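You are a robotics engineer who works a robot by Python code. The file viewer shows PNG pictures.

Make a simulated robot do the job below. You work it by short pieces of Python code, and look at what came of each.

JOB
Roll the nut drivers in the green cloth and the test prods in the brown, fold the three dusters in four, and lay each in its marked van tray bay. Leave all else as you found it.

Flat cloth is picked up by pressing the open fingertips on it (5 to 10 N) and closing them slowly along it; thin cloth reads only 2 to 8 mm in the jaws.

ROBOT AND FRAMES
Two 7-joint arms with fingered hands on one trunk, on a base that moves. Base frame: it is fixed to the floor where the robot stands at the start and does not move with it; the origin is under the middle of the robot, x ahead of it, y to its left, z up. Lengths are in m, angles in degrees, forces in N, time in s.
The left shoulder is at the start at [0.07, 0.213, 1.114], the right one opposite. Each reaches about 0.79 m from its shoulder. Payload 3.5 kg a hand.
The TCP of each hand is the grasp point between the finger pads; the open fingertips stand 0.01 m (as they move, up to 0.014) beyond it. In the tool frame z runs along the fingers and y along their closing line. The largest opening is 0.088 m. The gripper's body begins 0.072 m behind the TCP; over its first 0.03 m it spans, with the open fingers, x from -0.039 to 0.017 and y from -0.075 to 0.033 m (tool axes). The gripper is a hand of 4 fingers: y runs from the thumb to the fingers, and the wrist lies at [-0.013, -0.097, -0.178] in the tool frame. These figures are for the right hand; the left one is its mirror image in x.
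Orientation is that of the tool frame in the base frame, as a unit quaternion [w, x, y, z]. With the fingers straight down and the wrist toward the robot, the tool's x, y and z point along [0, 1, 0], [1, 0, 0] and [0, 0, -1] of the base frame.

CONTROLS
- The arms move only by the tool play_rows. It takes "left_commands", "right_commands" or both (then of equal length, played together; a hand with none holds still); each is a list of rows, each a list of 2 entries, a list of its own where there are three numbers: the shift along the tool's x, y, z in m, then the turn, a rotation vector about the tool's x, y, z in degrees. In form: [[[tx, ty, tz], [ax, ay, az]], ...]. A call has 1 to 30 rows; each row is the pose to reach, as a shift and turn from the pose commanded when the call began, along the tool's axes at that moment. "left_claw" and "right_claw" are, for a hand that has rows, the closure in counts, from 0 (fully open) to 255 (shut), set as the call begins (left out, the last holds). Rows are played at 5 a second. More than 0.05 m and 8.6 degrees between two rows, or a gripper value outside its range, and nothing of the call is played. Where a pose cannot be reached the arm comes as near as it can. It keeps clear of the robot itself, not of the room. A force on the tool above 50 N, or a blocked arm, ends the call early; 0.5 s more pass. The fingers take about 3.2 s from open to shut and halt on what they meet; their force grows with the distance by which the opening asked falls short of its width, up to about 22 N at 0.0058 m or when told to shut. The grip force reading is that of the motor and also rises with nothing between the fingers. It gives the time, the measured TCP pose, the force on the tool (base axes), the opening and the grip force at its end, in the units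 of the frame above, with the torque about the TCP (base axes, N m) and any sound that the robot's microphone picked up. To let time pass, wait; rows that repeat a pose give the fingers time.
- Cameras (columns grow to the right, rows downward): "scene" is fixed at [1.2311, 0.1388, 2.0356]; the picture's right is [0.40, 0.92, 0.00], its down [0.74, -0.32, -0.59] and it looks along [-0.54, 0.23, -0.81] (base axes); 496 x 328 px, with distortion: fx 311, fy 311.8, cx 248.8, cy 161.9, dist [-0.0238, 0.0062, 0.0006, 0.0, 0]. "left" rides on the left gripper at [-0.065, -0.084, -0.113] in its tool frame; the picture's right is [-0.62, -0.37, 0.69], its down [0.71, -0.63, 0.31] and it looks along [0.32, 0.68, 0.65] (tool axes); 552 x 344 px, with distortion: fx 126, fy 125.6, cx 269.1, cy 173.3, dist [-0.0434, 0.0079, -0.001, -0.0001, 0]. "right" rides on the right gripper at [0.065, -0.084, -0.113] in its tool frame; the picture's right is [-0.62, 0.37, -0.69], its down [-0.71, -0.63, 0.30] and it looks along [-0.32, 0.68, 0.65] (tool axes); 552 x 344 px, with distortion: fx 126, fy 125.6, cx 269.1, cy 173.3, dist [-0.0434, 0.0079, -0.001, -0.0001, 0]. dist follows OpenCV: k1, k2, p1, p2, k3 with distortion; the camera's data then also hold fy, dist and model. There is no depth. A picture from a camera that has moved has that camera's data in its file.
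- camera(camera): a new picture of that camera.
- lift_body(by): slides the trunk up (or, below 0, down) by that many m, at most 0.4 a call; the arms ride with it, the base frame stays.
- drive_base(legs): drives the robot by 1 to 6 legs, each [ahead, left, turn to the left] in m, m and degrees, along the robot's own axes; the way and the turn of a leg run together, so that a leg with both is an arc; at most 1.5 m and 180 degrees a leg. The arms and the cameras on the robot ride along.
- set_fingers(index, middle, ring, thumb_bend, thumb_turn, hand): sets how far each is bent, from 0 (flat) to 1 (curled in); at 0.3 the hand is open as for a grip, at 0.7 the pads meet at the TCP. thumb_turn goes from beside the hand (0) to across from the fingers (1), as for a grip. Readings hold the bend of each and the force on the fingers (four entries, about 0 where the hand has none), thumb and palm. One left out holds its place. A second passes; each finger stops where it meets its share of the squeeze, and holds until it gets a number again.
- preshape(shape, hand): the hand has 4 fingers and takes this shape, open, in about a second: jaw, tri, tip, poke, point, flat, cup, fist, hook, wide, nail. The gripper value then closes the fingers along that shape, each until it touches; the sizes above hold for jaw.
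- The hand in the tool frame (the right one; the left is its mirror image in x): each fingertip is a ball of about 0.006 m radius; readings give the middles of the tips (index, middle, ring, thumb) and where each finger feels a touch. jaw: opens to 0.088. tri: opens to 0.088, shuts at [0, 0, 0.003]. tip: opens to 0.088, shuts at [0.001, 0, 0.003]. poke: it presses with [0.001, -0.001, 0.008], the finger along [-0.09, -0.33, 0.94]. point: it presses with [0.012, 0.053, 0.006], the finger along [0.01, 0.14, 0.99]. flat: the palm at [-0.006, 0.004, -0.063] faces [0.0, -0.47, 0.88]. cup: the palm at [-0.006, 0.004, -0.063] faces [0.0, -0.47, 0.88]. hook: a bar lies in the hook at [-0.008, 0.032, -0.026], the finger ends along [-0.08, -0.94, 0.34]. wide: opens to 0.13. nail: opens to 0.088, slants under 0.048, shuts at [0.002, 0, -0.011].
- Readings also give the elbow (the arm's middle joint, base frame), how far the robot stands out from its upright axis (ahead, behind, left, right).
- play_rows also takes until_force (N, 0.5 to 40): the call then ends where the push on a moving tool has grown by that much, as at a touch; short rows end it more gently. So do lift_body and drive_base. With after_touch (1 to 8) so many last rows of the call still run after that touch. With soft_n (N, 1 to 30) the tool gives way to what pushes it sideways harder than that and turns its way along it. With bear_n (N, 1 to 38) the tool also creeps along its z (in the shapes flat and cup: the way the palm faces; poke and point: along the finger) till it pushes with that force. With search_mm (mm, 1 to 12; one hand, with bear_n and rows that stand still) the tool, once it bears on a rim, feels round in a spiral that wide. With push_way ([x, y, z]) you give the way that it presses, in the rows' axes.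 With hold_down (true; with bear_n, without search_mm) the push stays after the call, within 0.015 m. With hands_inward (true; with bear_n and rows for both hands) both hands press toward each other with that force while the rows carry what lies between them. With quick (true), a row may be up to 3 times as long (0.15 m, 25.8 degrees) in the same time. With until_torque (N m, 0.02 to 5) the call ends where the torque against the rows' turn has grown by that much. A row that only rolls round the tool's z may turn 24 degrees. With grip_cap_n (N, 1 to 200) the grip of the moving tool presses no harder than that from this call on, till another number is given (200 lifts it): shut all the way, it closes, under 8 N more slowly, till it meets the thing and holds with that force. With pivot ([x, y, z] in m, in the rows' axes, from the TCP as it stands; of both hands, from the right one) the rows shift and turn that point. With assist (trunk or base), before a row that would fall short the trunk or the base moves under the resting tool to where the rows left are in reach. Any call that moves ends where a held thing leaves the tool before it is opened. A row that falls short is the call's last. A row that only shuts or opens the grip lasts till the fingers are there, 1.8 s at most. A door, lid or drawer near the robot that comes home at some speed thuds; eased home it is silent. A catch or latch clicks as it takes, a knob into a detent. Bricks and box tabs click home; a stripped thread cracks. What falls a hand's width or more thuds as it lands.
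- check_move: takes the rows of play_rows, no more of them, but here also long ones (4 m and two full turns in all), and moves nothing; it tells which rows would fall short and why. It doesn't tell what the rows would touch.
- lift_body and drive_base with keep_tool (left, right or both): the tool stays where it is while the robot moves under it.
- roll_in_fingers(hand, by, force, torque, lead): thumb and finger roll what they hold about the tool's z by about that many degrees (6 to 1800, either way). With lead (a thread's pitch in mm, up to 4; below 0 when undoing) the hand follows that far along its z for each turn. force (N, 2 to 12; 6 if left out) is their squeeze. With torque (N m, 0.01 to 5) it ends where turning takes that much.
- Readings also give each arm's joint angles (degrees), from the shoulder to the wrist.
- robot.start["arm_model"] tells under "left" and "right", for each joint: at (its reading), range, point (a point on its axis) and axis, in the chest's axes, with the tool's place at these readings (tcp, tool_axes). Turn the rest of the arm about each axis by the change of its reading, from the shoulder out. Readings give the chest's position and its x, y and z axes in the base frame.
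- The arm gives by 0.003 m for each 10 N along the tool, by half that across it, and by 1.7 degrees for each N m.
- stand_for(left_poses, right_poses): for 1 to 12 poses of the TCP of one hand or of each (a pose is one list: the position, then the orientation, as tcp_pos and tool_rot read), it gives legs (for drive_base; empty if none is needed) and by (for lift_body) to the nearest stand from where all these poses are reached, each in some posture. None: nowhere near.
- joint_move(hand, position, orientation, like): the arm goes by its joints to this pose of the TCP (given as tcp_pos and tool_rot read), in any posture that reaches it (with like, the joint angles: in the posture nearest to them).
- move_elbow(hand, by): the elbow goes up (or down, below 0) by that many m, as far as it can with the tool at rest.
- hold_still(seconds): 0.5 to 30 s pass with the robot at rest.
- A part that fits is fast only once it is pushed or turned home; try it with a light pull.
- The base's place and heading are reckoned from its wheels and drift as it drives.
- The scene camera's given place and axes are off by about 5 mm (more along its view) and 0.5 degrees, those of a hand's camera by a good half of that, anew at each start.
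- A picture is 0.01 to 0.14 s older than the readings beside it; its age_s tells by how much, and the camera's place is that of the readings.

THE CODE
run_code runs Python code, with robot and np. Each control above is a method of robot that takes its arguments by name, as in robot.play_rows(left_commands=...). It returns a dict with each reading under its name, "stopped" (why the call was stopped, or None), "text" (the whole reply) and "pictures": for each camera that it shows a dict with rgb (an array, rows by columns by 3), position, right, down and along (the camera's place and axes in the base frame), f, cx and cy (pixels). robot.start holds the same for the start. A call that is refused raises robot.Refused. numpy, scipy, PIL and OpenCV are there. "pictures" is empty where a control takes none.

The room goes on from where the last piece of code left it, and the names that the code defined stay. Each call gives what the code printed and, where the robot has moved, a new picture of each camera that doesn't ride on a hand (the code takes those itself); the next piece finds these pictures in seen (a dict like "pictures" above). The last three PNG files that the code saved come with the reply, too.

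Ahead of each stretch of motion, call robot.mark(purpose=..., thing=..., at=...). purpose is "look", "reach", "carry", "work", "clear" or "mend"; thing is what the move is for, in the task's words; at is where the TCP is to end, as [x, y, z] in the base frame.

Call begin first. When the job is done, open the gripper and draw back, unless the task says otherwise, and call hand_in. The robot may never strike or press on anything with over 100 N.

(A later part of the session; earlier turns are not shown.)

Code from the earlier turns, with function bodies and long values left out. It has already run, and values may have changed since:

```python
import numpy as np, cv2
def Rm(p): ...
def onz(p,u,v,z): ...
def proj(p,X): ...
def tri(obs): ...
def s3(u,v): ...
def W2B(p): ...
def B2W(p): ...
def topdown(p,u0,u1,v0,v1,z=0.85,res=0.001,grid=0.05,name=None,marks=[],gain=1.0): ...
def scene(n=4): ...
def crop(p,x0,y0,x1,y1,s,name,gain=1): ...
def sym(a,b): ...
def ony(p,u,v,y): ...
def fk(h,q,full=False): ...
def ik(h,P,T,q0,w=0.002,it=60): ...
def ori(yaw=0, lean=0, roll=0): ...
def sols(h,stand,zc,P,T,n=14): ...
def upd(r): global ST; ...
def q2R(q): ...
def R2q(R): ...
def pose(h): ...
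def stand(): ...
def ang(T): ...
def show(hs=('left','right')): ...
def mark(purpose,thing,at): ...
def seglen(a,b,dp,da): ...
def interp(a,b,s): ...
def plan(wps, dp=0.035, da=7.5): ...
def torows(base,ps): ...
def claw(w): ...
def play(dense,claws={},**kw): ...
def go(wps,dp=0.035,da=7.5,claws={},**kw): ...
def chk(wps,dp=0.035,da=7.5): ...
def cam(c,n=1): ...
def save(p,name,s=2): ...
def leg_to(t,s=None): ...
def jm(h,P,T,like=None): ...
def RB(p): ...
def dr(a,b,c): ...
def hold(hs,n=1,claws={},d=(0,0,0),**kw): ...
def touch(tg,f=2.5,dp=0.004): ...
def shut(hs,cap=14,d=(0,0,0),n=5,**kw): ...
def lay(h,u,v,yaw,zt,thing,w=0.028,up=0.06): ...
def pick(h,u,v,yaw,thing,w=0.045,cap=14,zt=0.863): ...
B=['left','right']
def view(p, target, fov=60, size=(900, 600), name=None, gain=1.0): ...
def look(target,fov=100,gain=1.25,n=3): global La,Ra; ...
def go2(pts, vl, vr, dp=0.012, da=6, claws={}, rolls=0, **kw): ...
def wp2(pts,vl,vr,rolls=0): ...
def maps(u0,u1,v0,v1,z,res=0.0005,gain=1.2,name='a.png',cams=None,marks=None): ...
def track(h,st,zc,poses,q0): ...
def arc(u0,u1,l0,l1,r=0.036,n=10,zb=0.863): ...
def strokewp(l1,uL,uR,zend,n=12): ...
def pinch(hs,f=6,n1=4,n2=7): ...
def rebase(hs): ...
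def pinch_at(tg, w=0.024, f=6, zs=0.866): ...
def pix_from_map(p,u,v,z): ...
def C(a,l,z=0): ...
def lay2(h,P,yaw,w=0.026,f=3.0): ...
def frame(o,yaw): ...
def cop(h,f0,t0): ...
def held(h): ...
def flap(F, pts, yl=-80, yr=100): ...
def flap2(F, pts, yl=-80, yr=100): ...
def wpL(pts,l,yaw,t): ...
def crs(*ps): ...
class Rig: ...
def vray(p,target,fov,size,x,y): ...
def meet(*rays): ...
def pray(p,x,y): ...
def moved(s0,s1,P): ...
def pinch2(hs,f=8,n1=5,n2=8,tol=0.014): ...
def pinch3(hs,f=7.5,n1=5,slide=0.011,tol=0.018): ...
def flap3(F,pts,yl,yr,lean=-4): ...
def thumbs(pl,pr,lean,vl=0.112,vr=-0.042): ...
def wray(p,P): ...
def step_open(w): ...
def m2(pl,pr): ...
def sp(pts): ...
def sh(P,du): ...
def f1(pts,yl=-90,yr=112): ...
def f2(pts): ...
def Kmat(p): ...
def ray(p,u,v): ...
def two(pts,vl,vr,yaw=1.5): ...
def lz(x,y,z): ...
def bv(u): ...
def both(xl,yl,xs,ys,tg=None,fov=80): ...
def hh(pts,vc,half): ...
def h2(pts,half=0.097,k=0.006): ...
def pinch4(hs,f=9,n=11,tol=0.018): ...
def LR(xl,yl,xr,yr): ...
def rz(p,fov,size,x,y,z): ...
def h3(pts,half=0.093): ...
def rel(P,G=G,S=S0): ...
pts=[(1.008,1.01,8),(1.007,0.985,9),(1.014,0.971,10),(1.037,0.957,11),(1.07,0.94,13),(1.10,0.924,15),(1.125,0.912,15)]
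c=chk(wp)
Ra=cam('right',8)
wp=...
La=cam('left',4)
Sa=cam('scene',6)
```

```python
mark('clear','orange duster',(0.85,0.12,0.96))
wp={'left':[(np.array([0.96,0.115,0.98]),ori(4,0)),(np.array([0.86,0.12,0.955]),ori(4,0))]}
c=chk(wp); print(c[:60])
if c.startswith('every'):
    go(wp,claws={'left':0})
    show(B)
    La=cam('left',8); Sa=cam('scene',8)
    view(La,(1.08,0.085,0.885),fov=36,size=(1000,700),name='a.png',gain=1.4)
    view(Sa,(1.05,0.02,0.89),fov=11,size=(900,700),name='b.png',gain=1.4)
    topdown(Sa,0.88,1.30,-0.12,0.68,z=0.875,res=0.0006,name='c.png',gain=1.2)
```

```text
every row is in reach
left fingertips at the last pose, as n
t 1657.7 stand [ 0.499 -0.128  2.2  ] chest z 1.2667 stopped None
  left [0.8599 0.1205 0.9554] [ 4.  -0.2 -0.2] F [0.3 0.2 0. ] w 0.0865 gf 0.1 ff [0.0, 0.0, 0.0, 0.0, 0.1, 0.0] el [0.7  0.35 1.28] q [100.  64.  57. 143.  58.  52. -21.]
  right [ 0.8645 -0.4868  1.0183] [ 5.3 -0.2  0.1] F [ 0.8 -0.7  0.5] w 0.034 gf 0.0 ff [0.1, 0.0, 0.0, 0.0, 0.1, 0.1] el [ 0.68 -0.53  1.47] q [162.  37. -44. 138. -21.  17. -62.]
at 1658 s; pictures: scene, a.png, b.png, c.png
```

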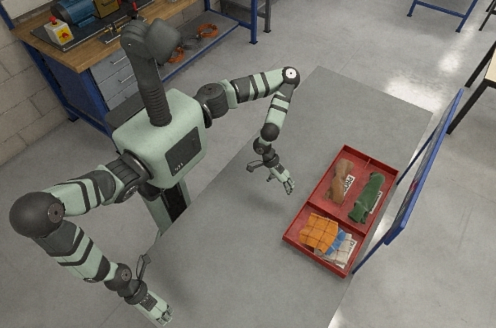

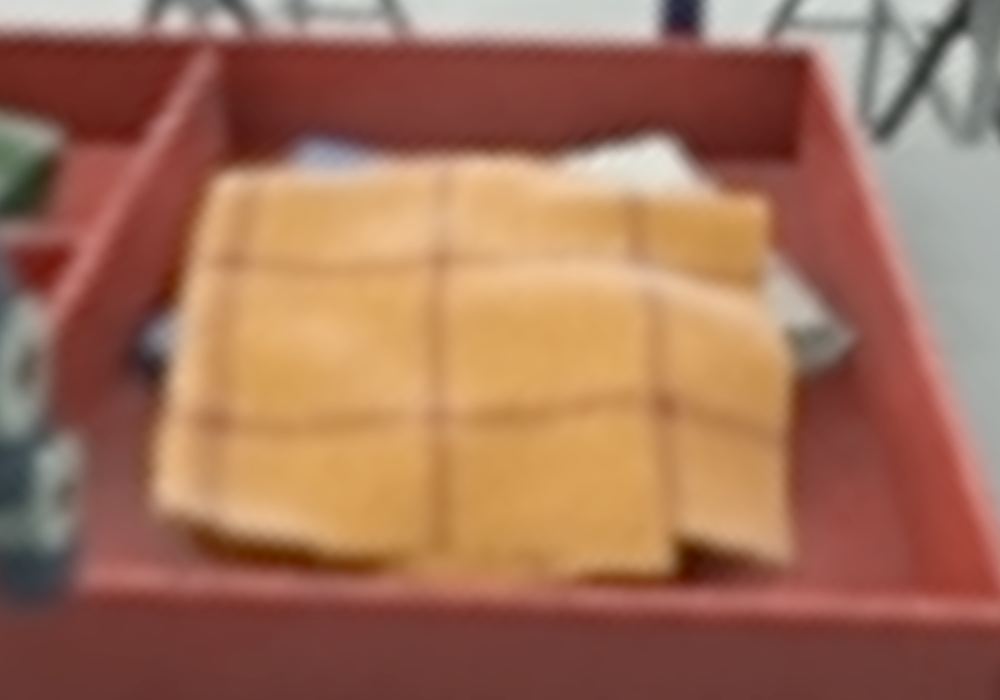

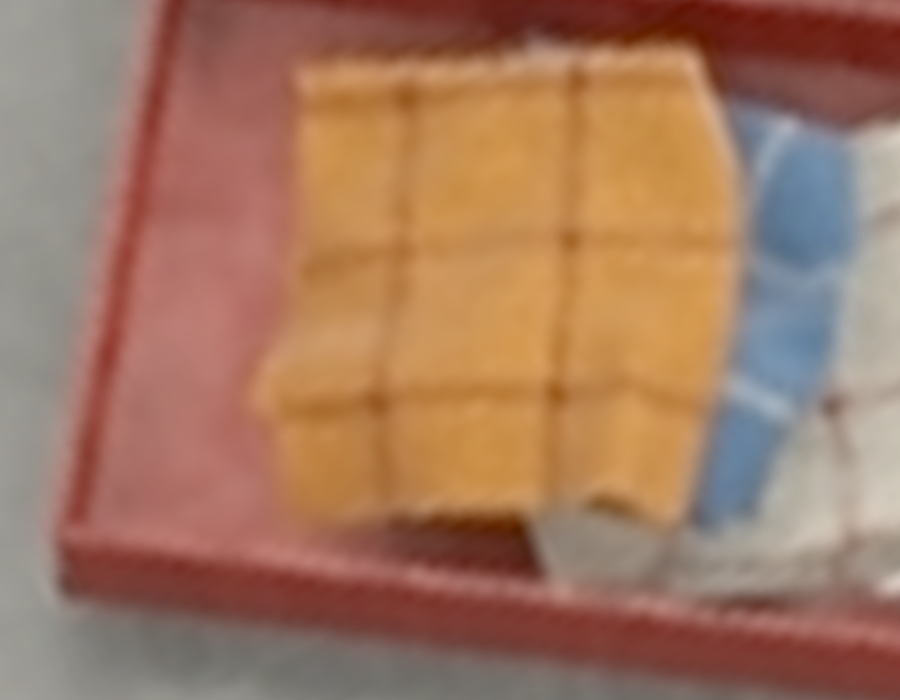

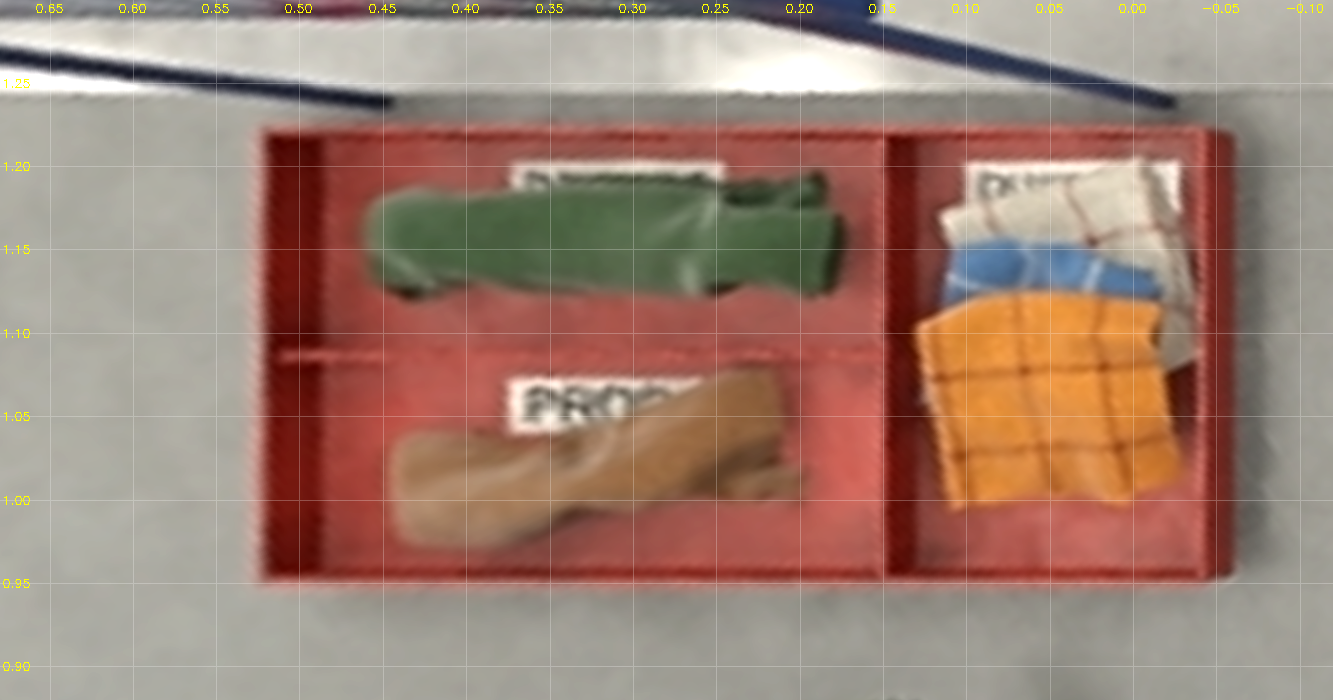

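```python
mark('clear','hands',(0.86,0.13,1.02))
wp={'left':[(np.array([0.86,0.13,1.02]),ori(4,0))],'right':[(np.array([0.864,-0.487,1.025]),ori(5,0))]}
c=chk(wp); print(c[:60])
if c.startswith('every'):
    go(wp,dp=0.012,claws={'left':0,'right':0})
    show(B)
Sa=cam('scene',6); La=cam('left',6)
from PIL import Image
s0=robot.start['pictures']['scene']['rgb']; s1=robot.camera(camera='scene')['pictures']['scene']['rgb']
Image.fromarray(np.vstack([s0,s1]).astype(np.uint8)).resize((1116,1476),Image.LANCZOS).save('a.png')
view(La,(1.10,0.25,0.875),fov=70,size=(1100,700),name='b.png',gain=1.3)
```

```text
left hand would fall short: row 1, 2 (row 1: joint 4 at its
at 1658 s; pictures: scene, a.png, b.png
```

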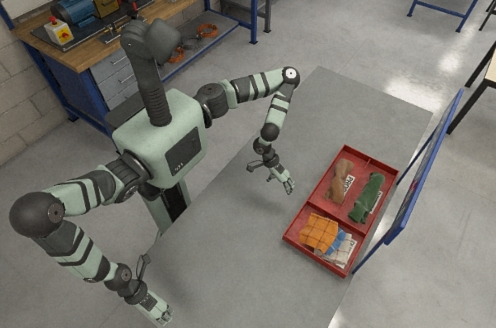

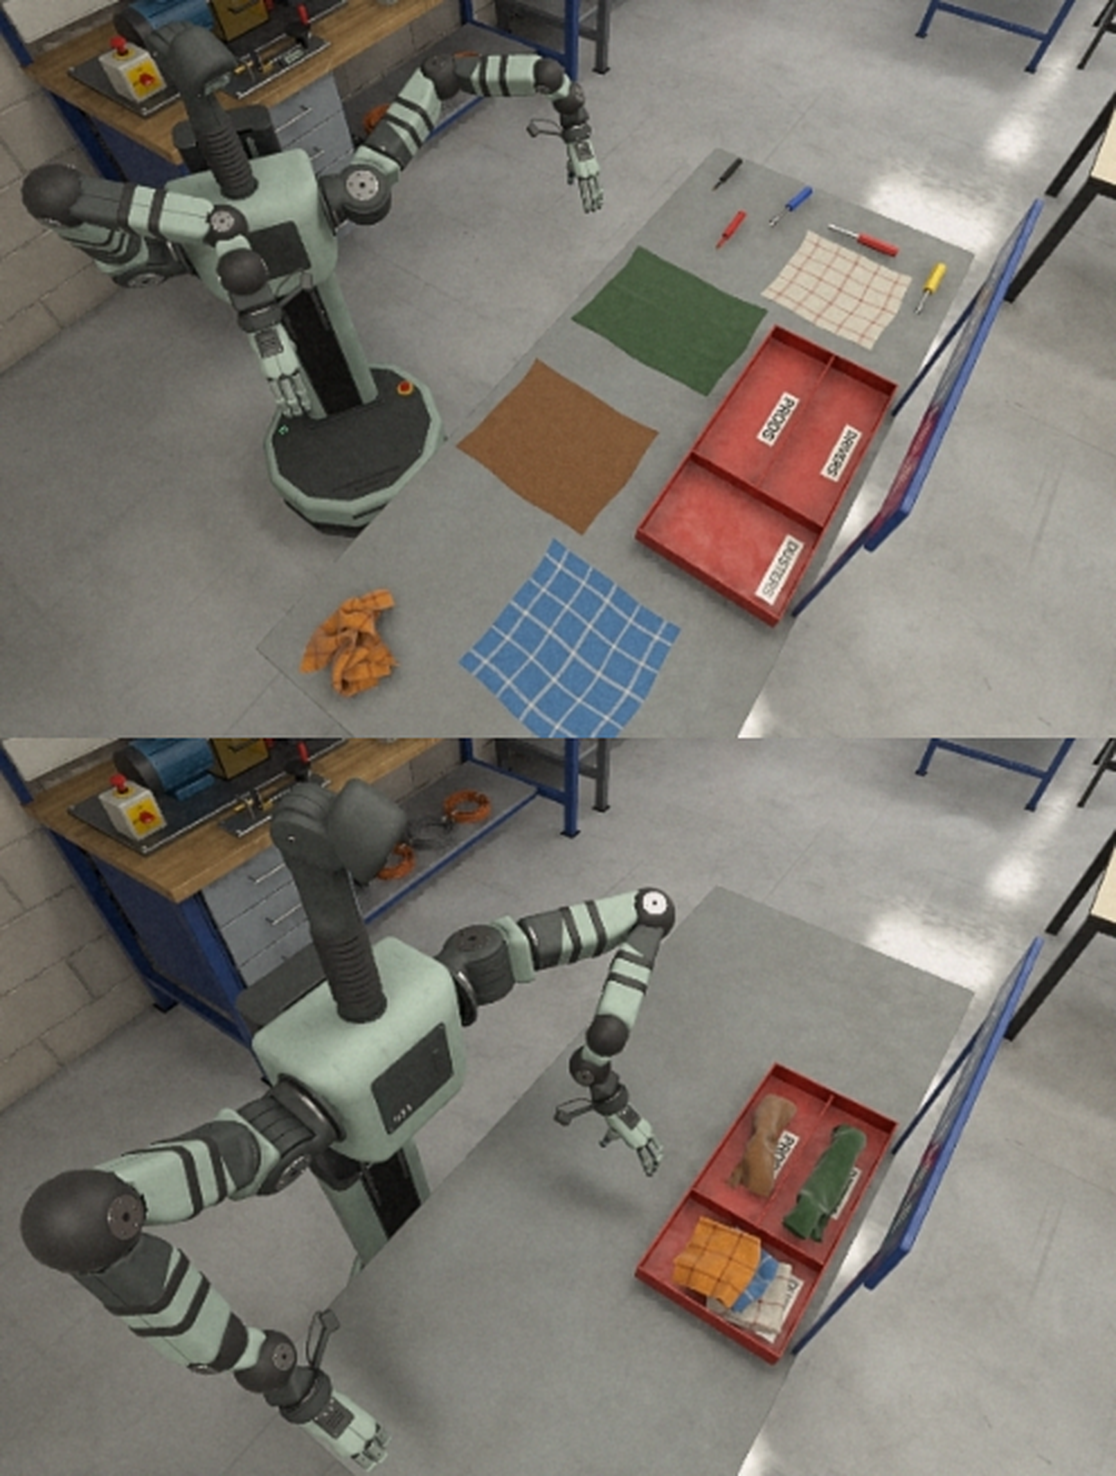

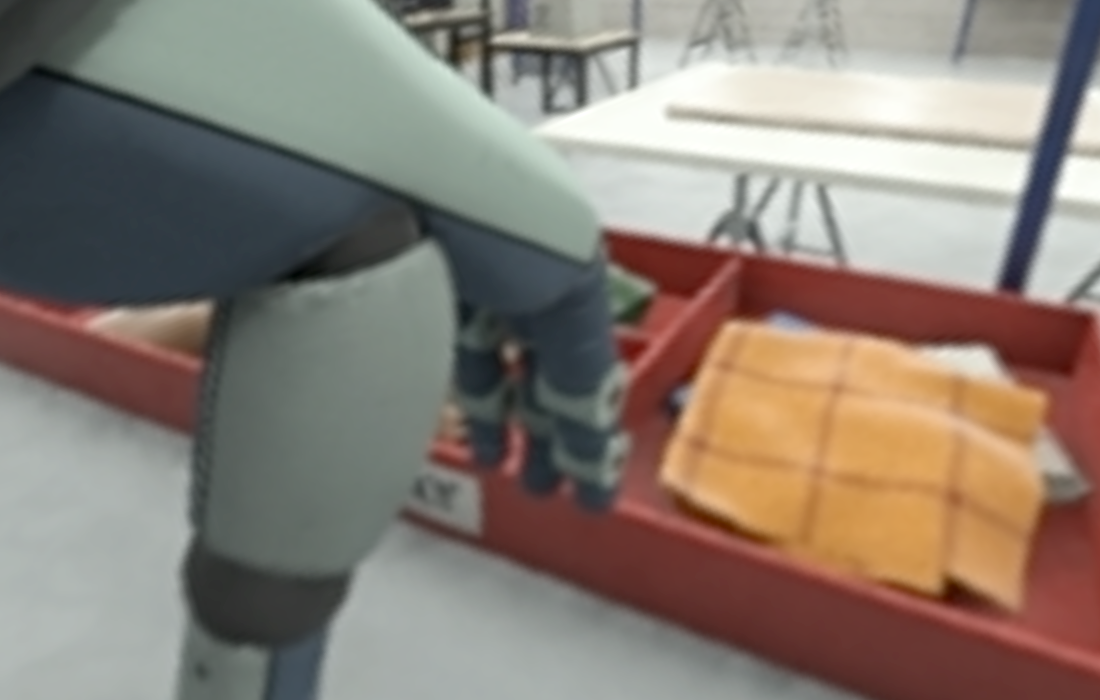

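```python
mark('clear','hands',(0.71,0.115,0.955))
hold(['right'],n=3,claws={'right':0})
upd(robot.drive_base(legs=[[-0.15,0,0]]))
show(B)
Sa=cam('scene',8)
topdown(Sa,0.88,1.30,-0.12,0.68,z=0.875,res=0.0006,name='c.png',gain=1.2)
```

```text
t 1661.6 stand [ 0.345 -0.133  2.8  ] chest z 1.2669 stopped None
  left [0.7033 0.1153 0.956 ] [ 4.2  0.1 -0.1] F [ 0.6  0.4 -0.2] w 0.0865 gf 0.0 ff [0.0, 0.0, 0.0, 0.0, 0.0, 0.0] el [0.55 0.34 1.28] q [100.  63.  57. 143.  58.  52. -21.]
  right [ 0.7113 -0.4918  1.0188] [ 5.6 -0.2  0.1] F [ 0.7 -0.6  0.8] w 0.0832 gf 0.0 ff [0.1, 0.0, 0.0, 0.1, 0.1, 0.0] el [ 0.52 -0.53  1.47] q [162.  37. -44. 138. -21.  17. -61.]
at 1662 s; pictures: scene, c.png
```

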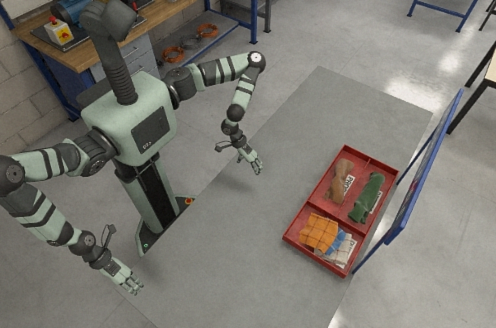

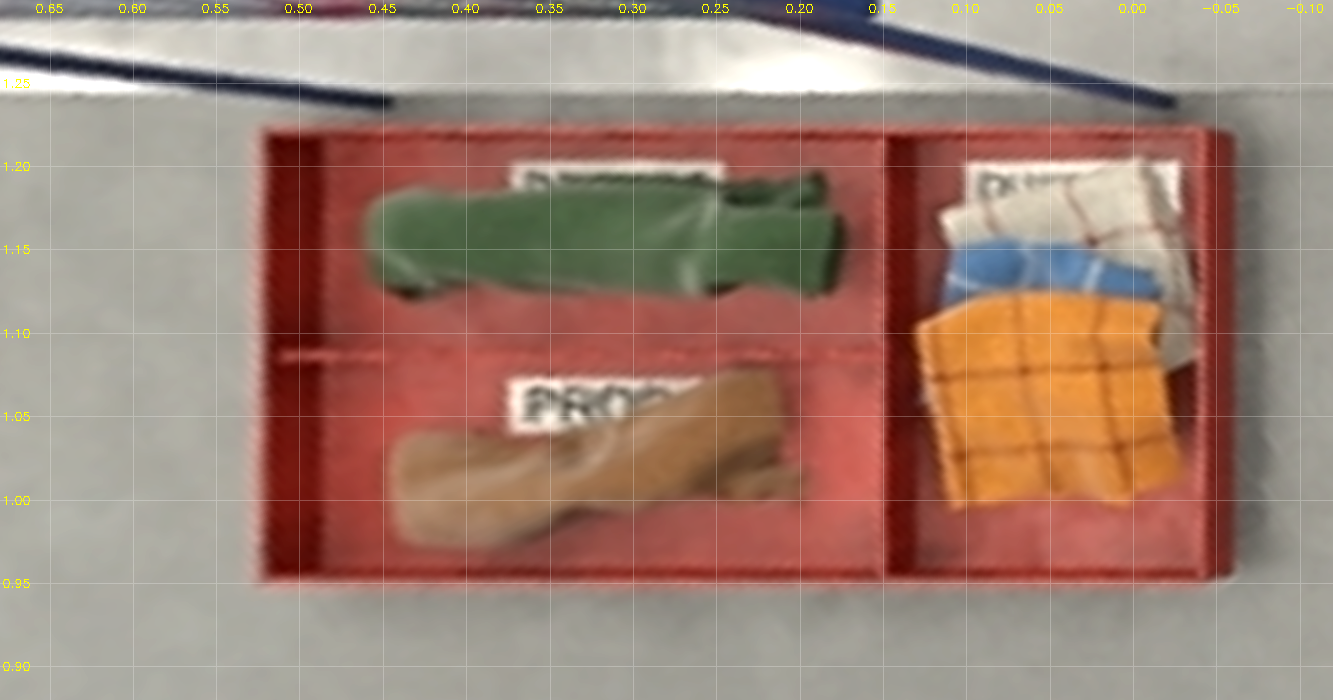

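Request:
hand_in()

```text
Handed in.
```

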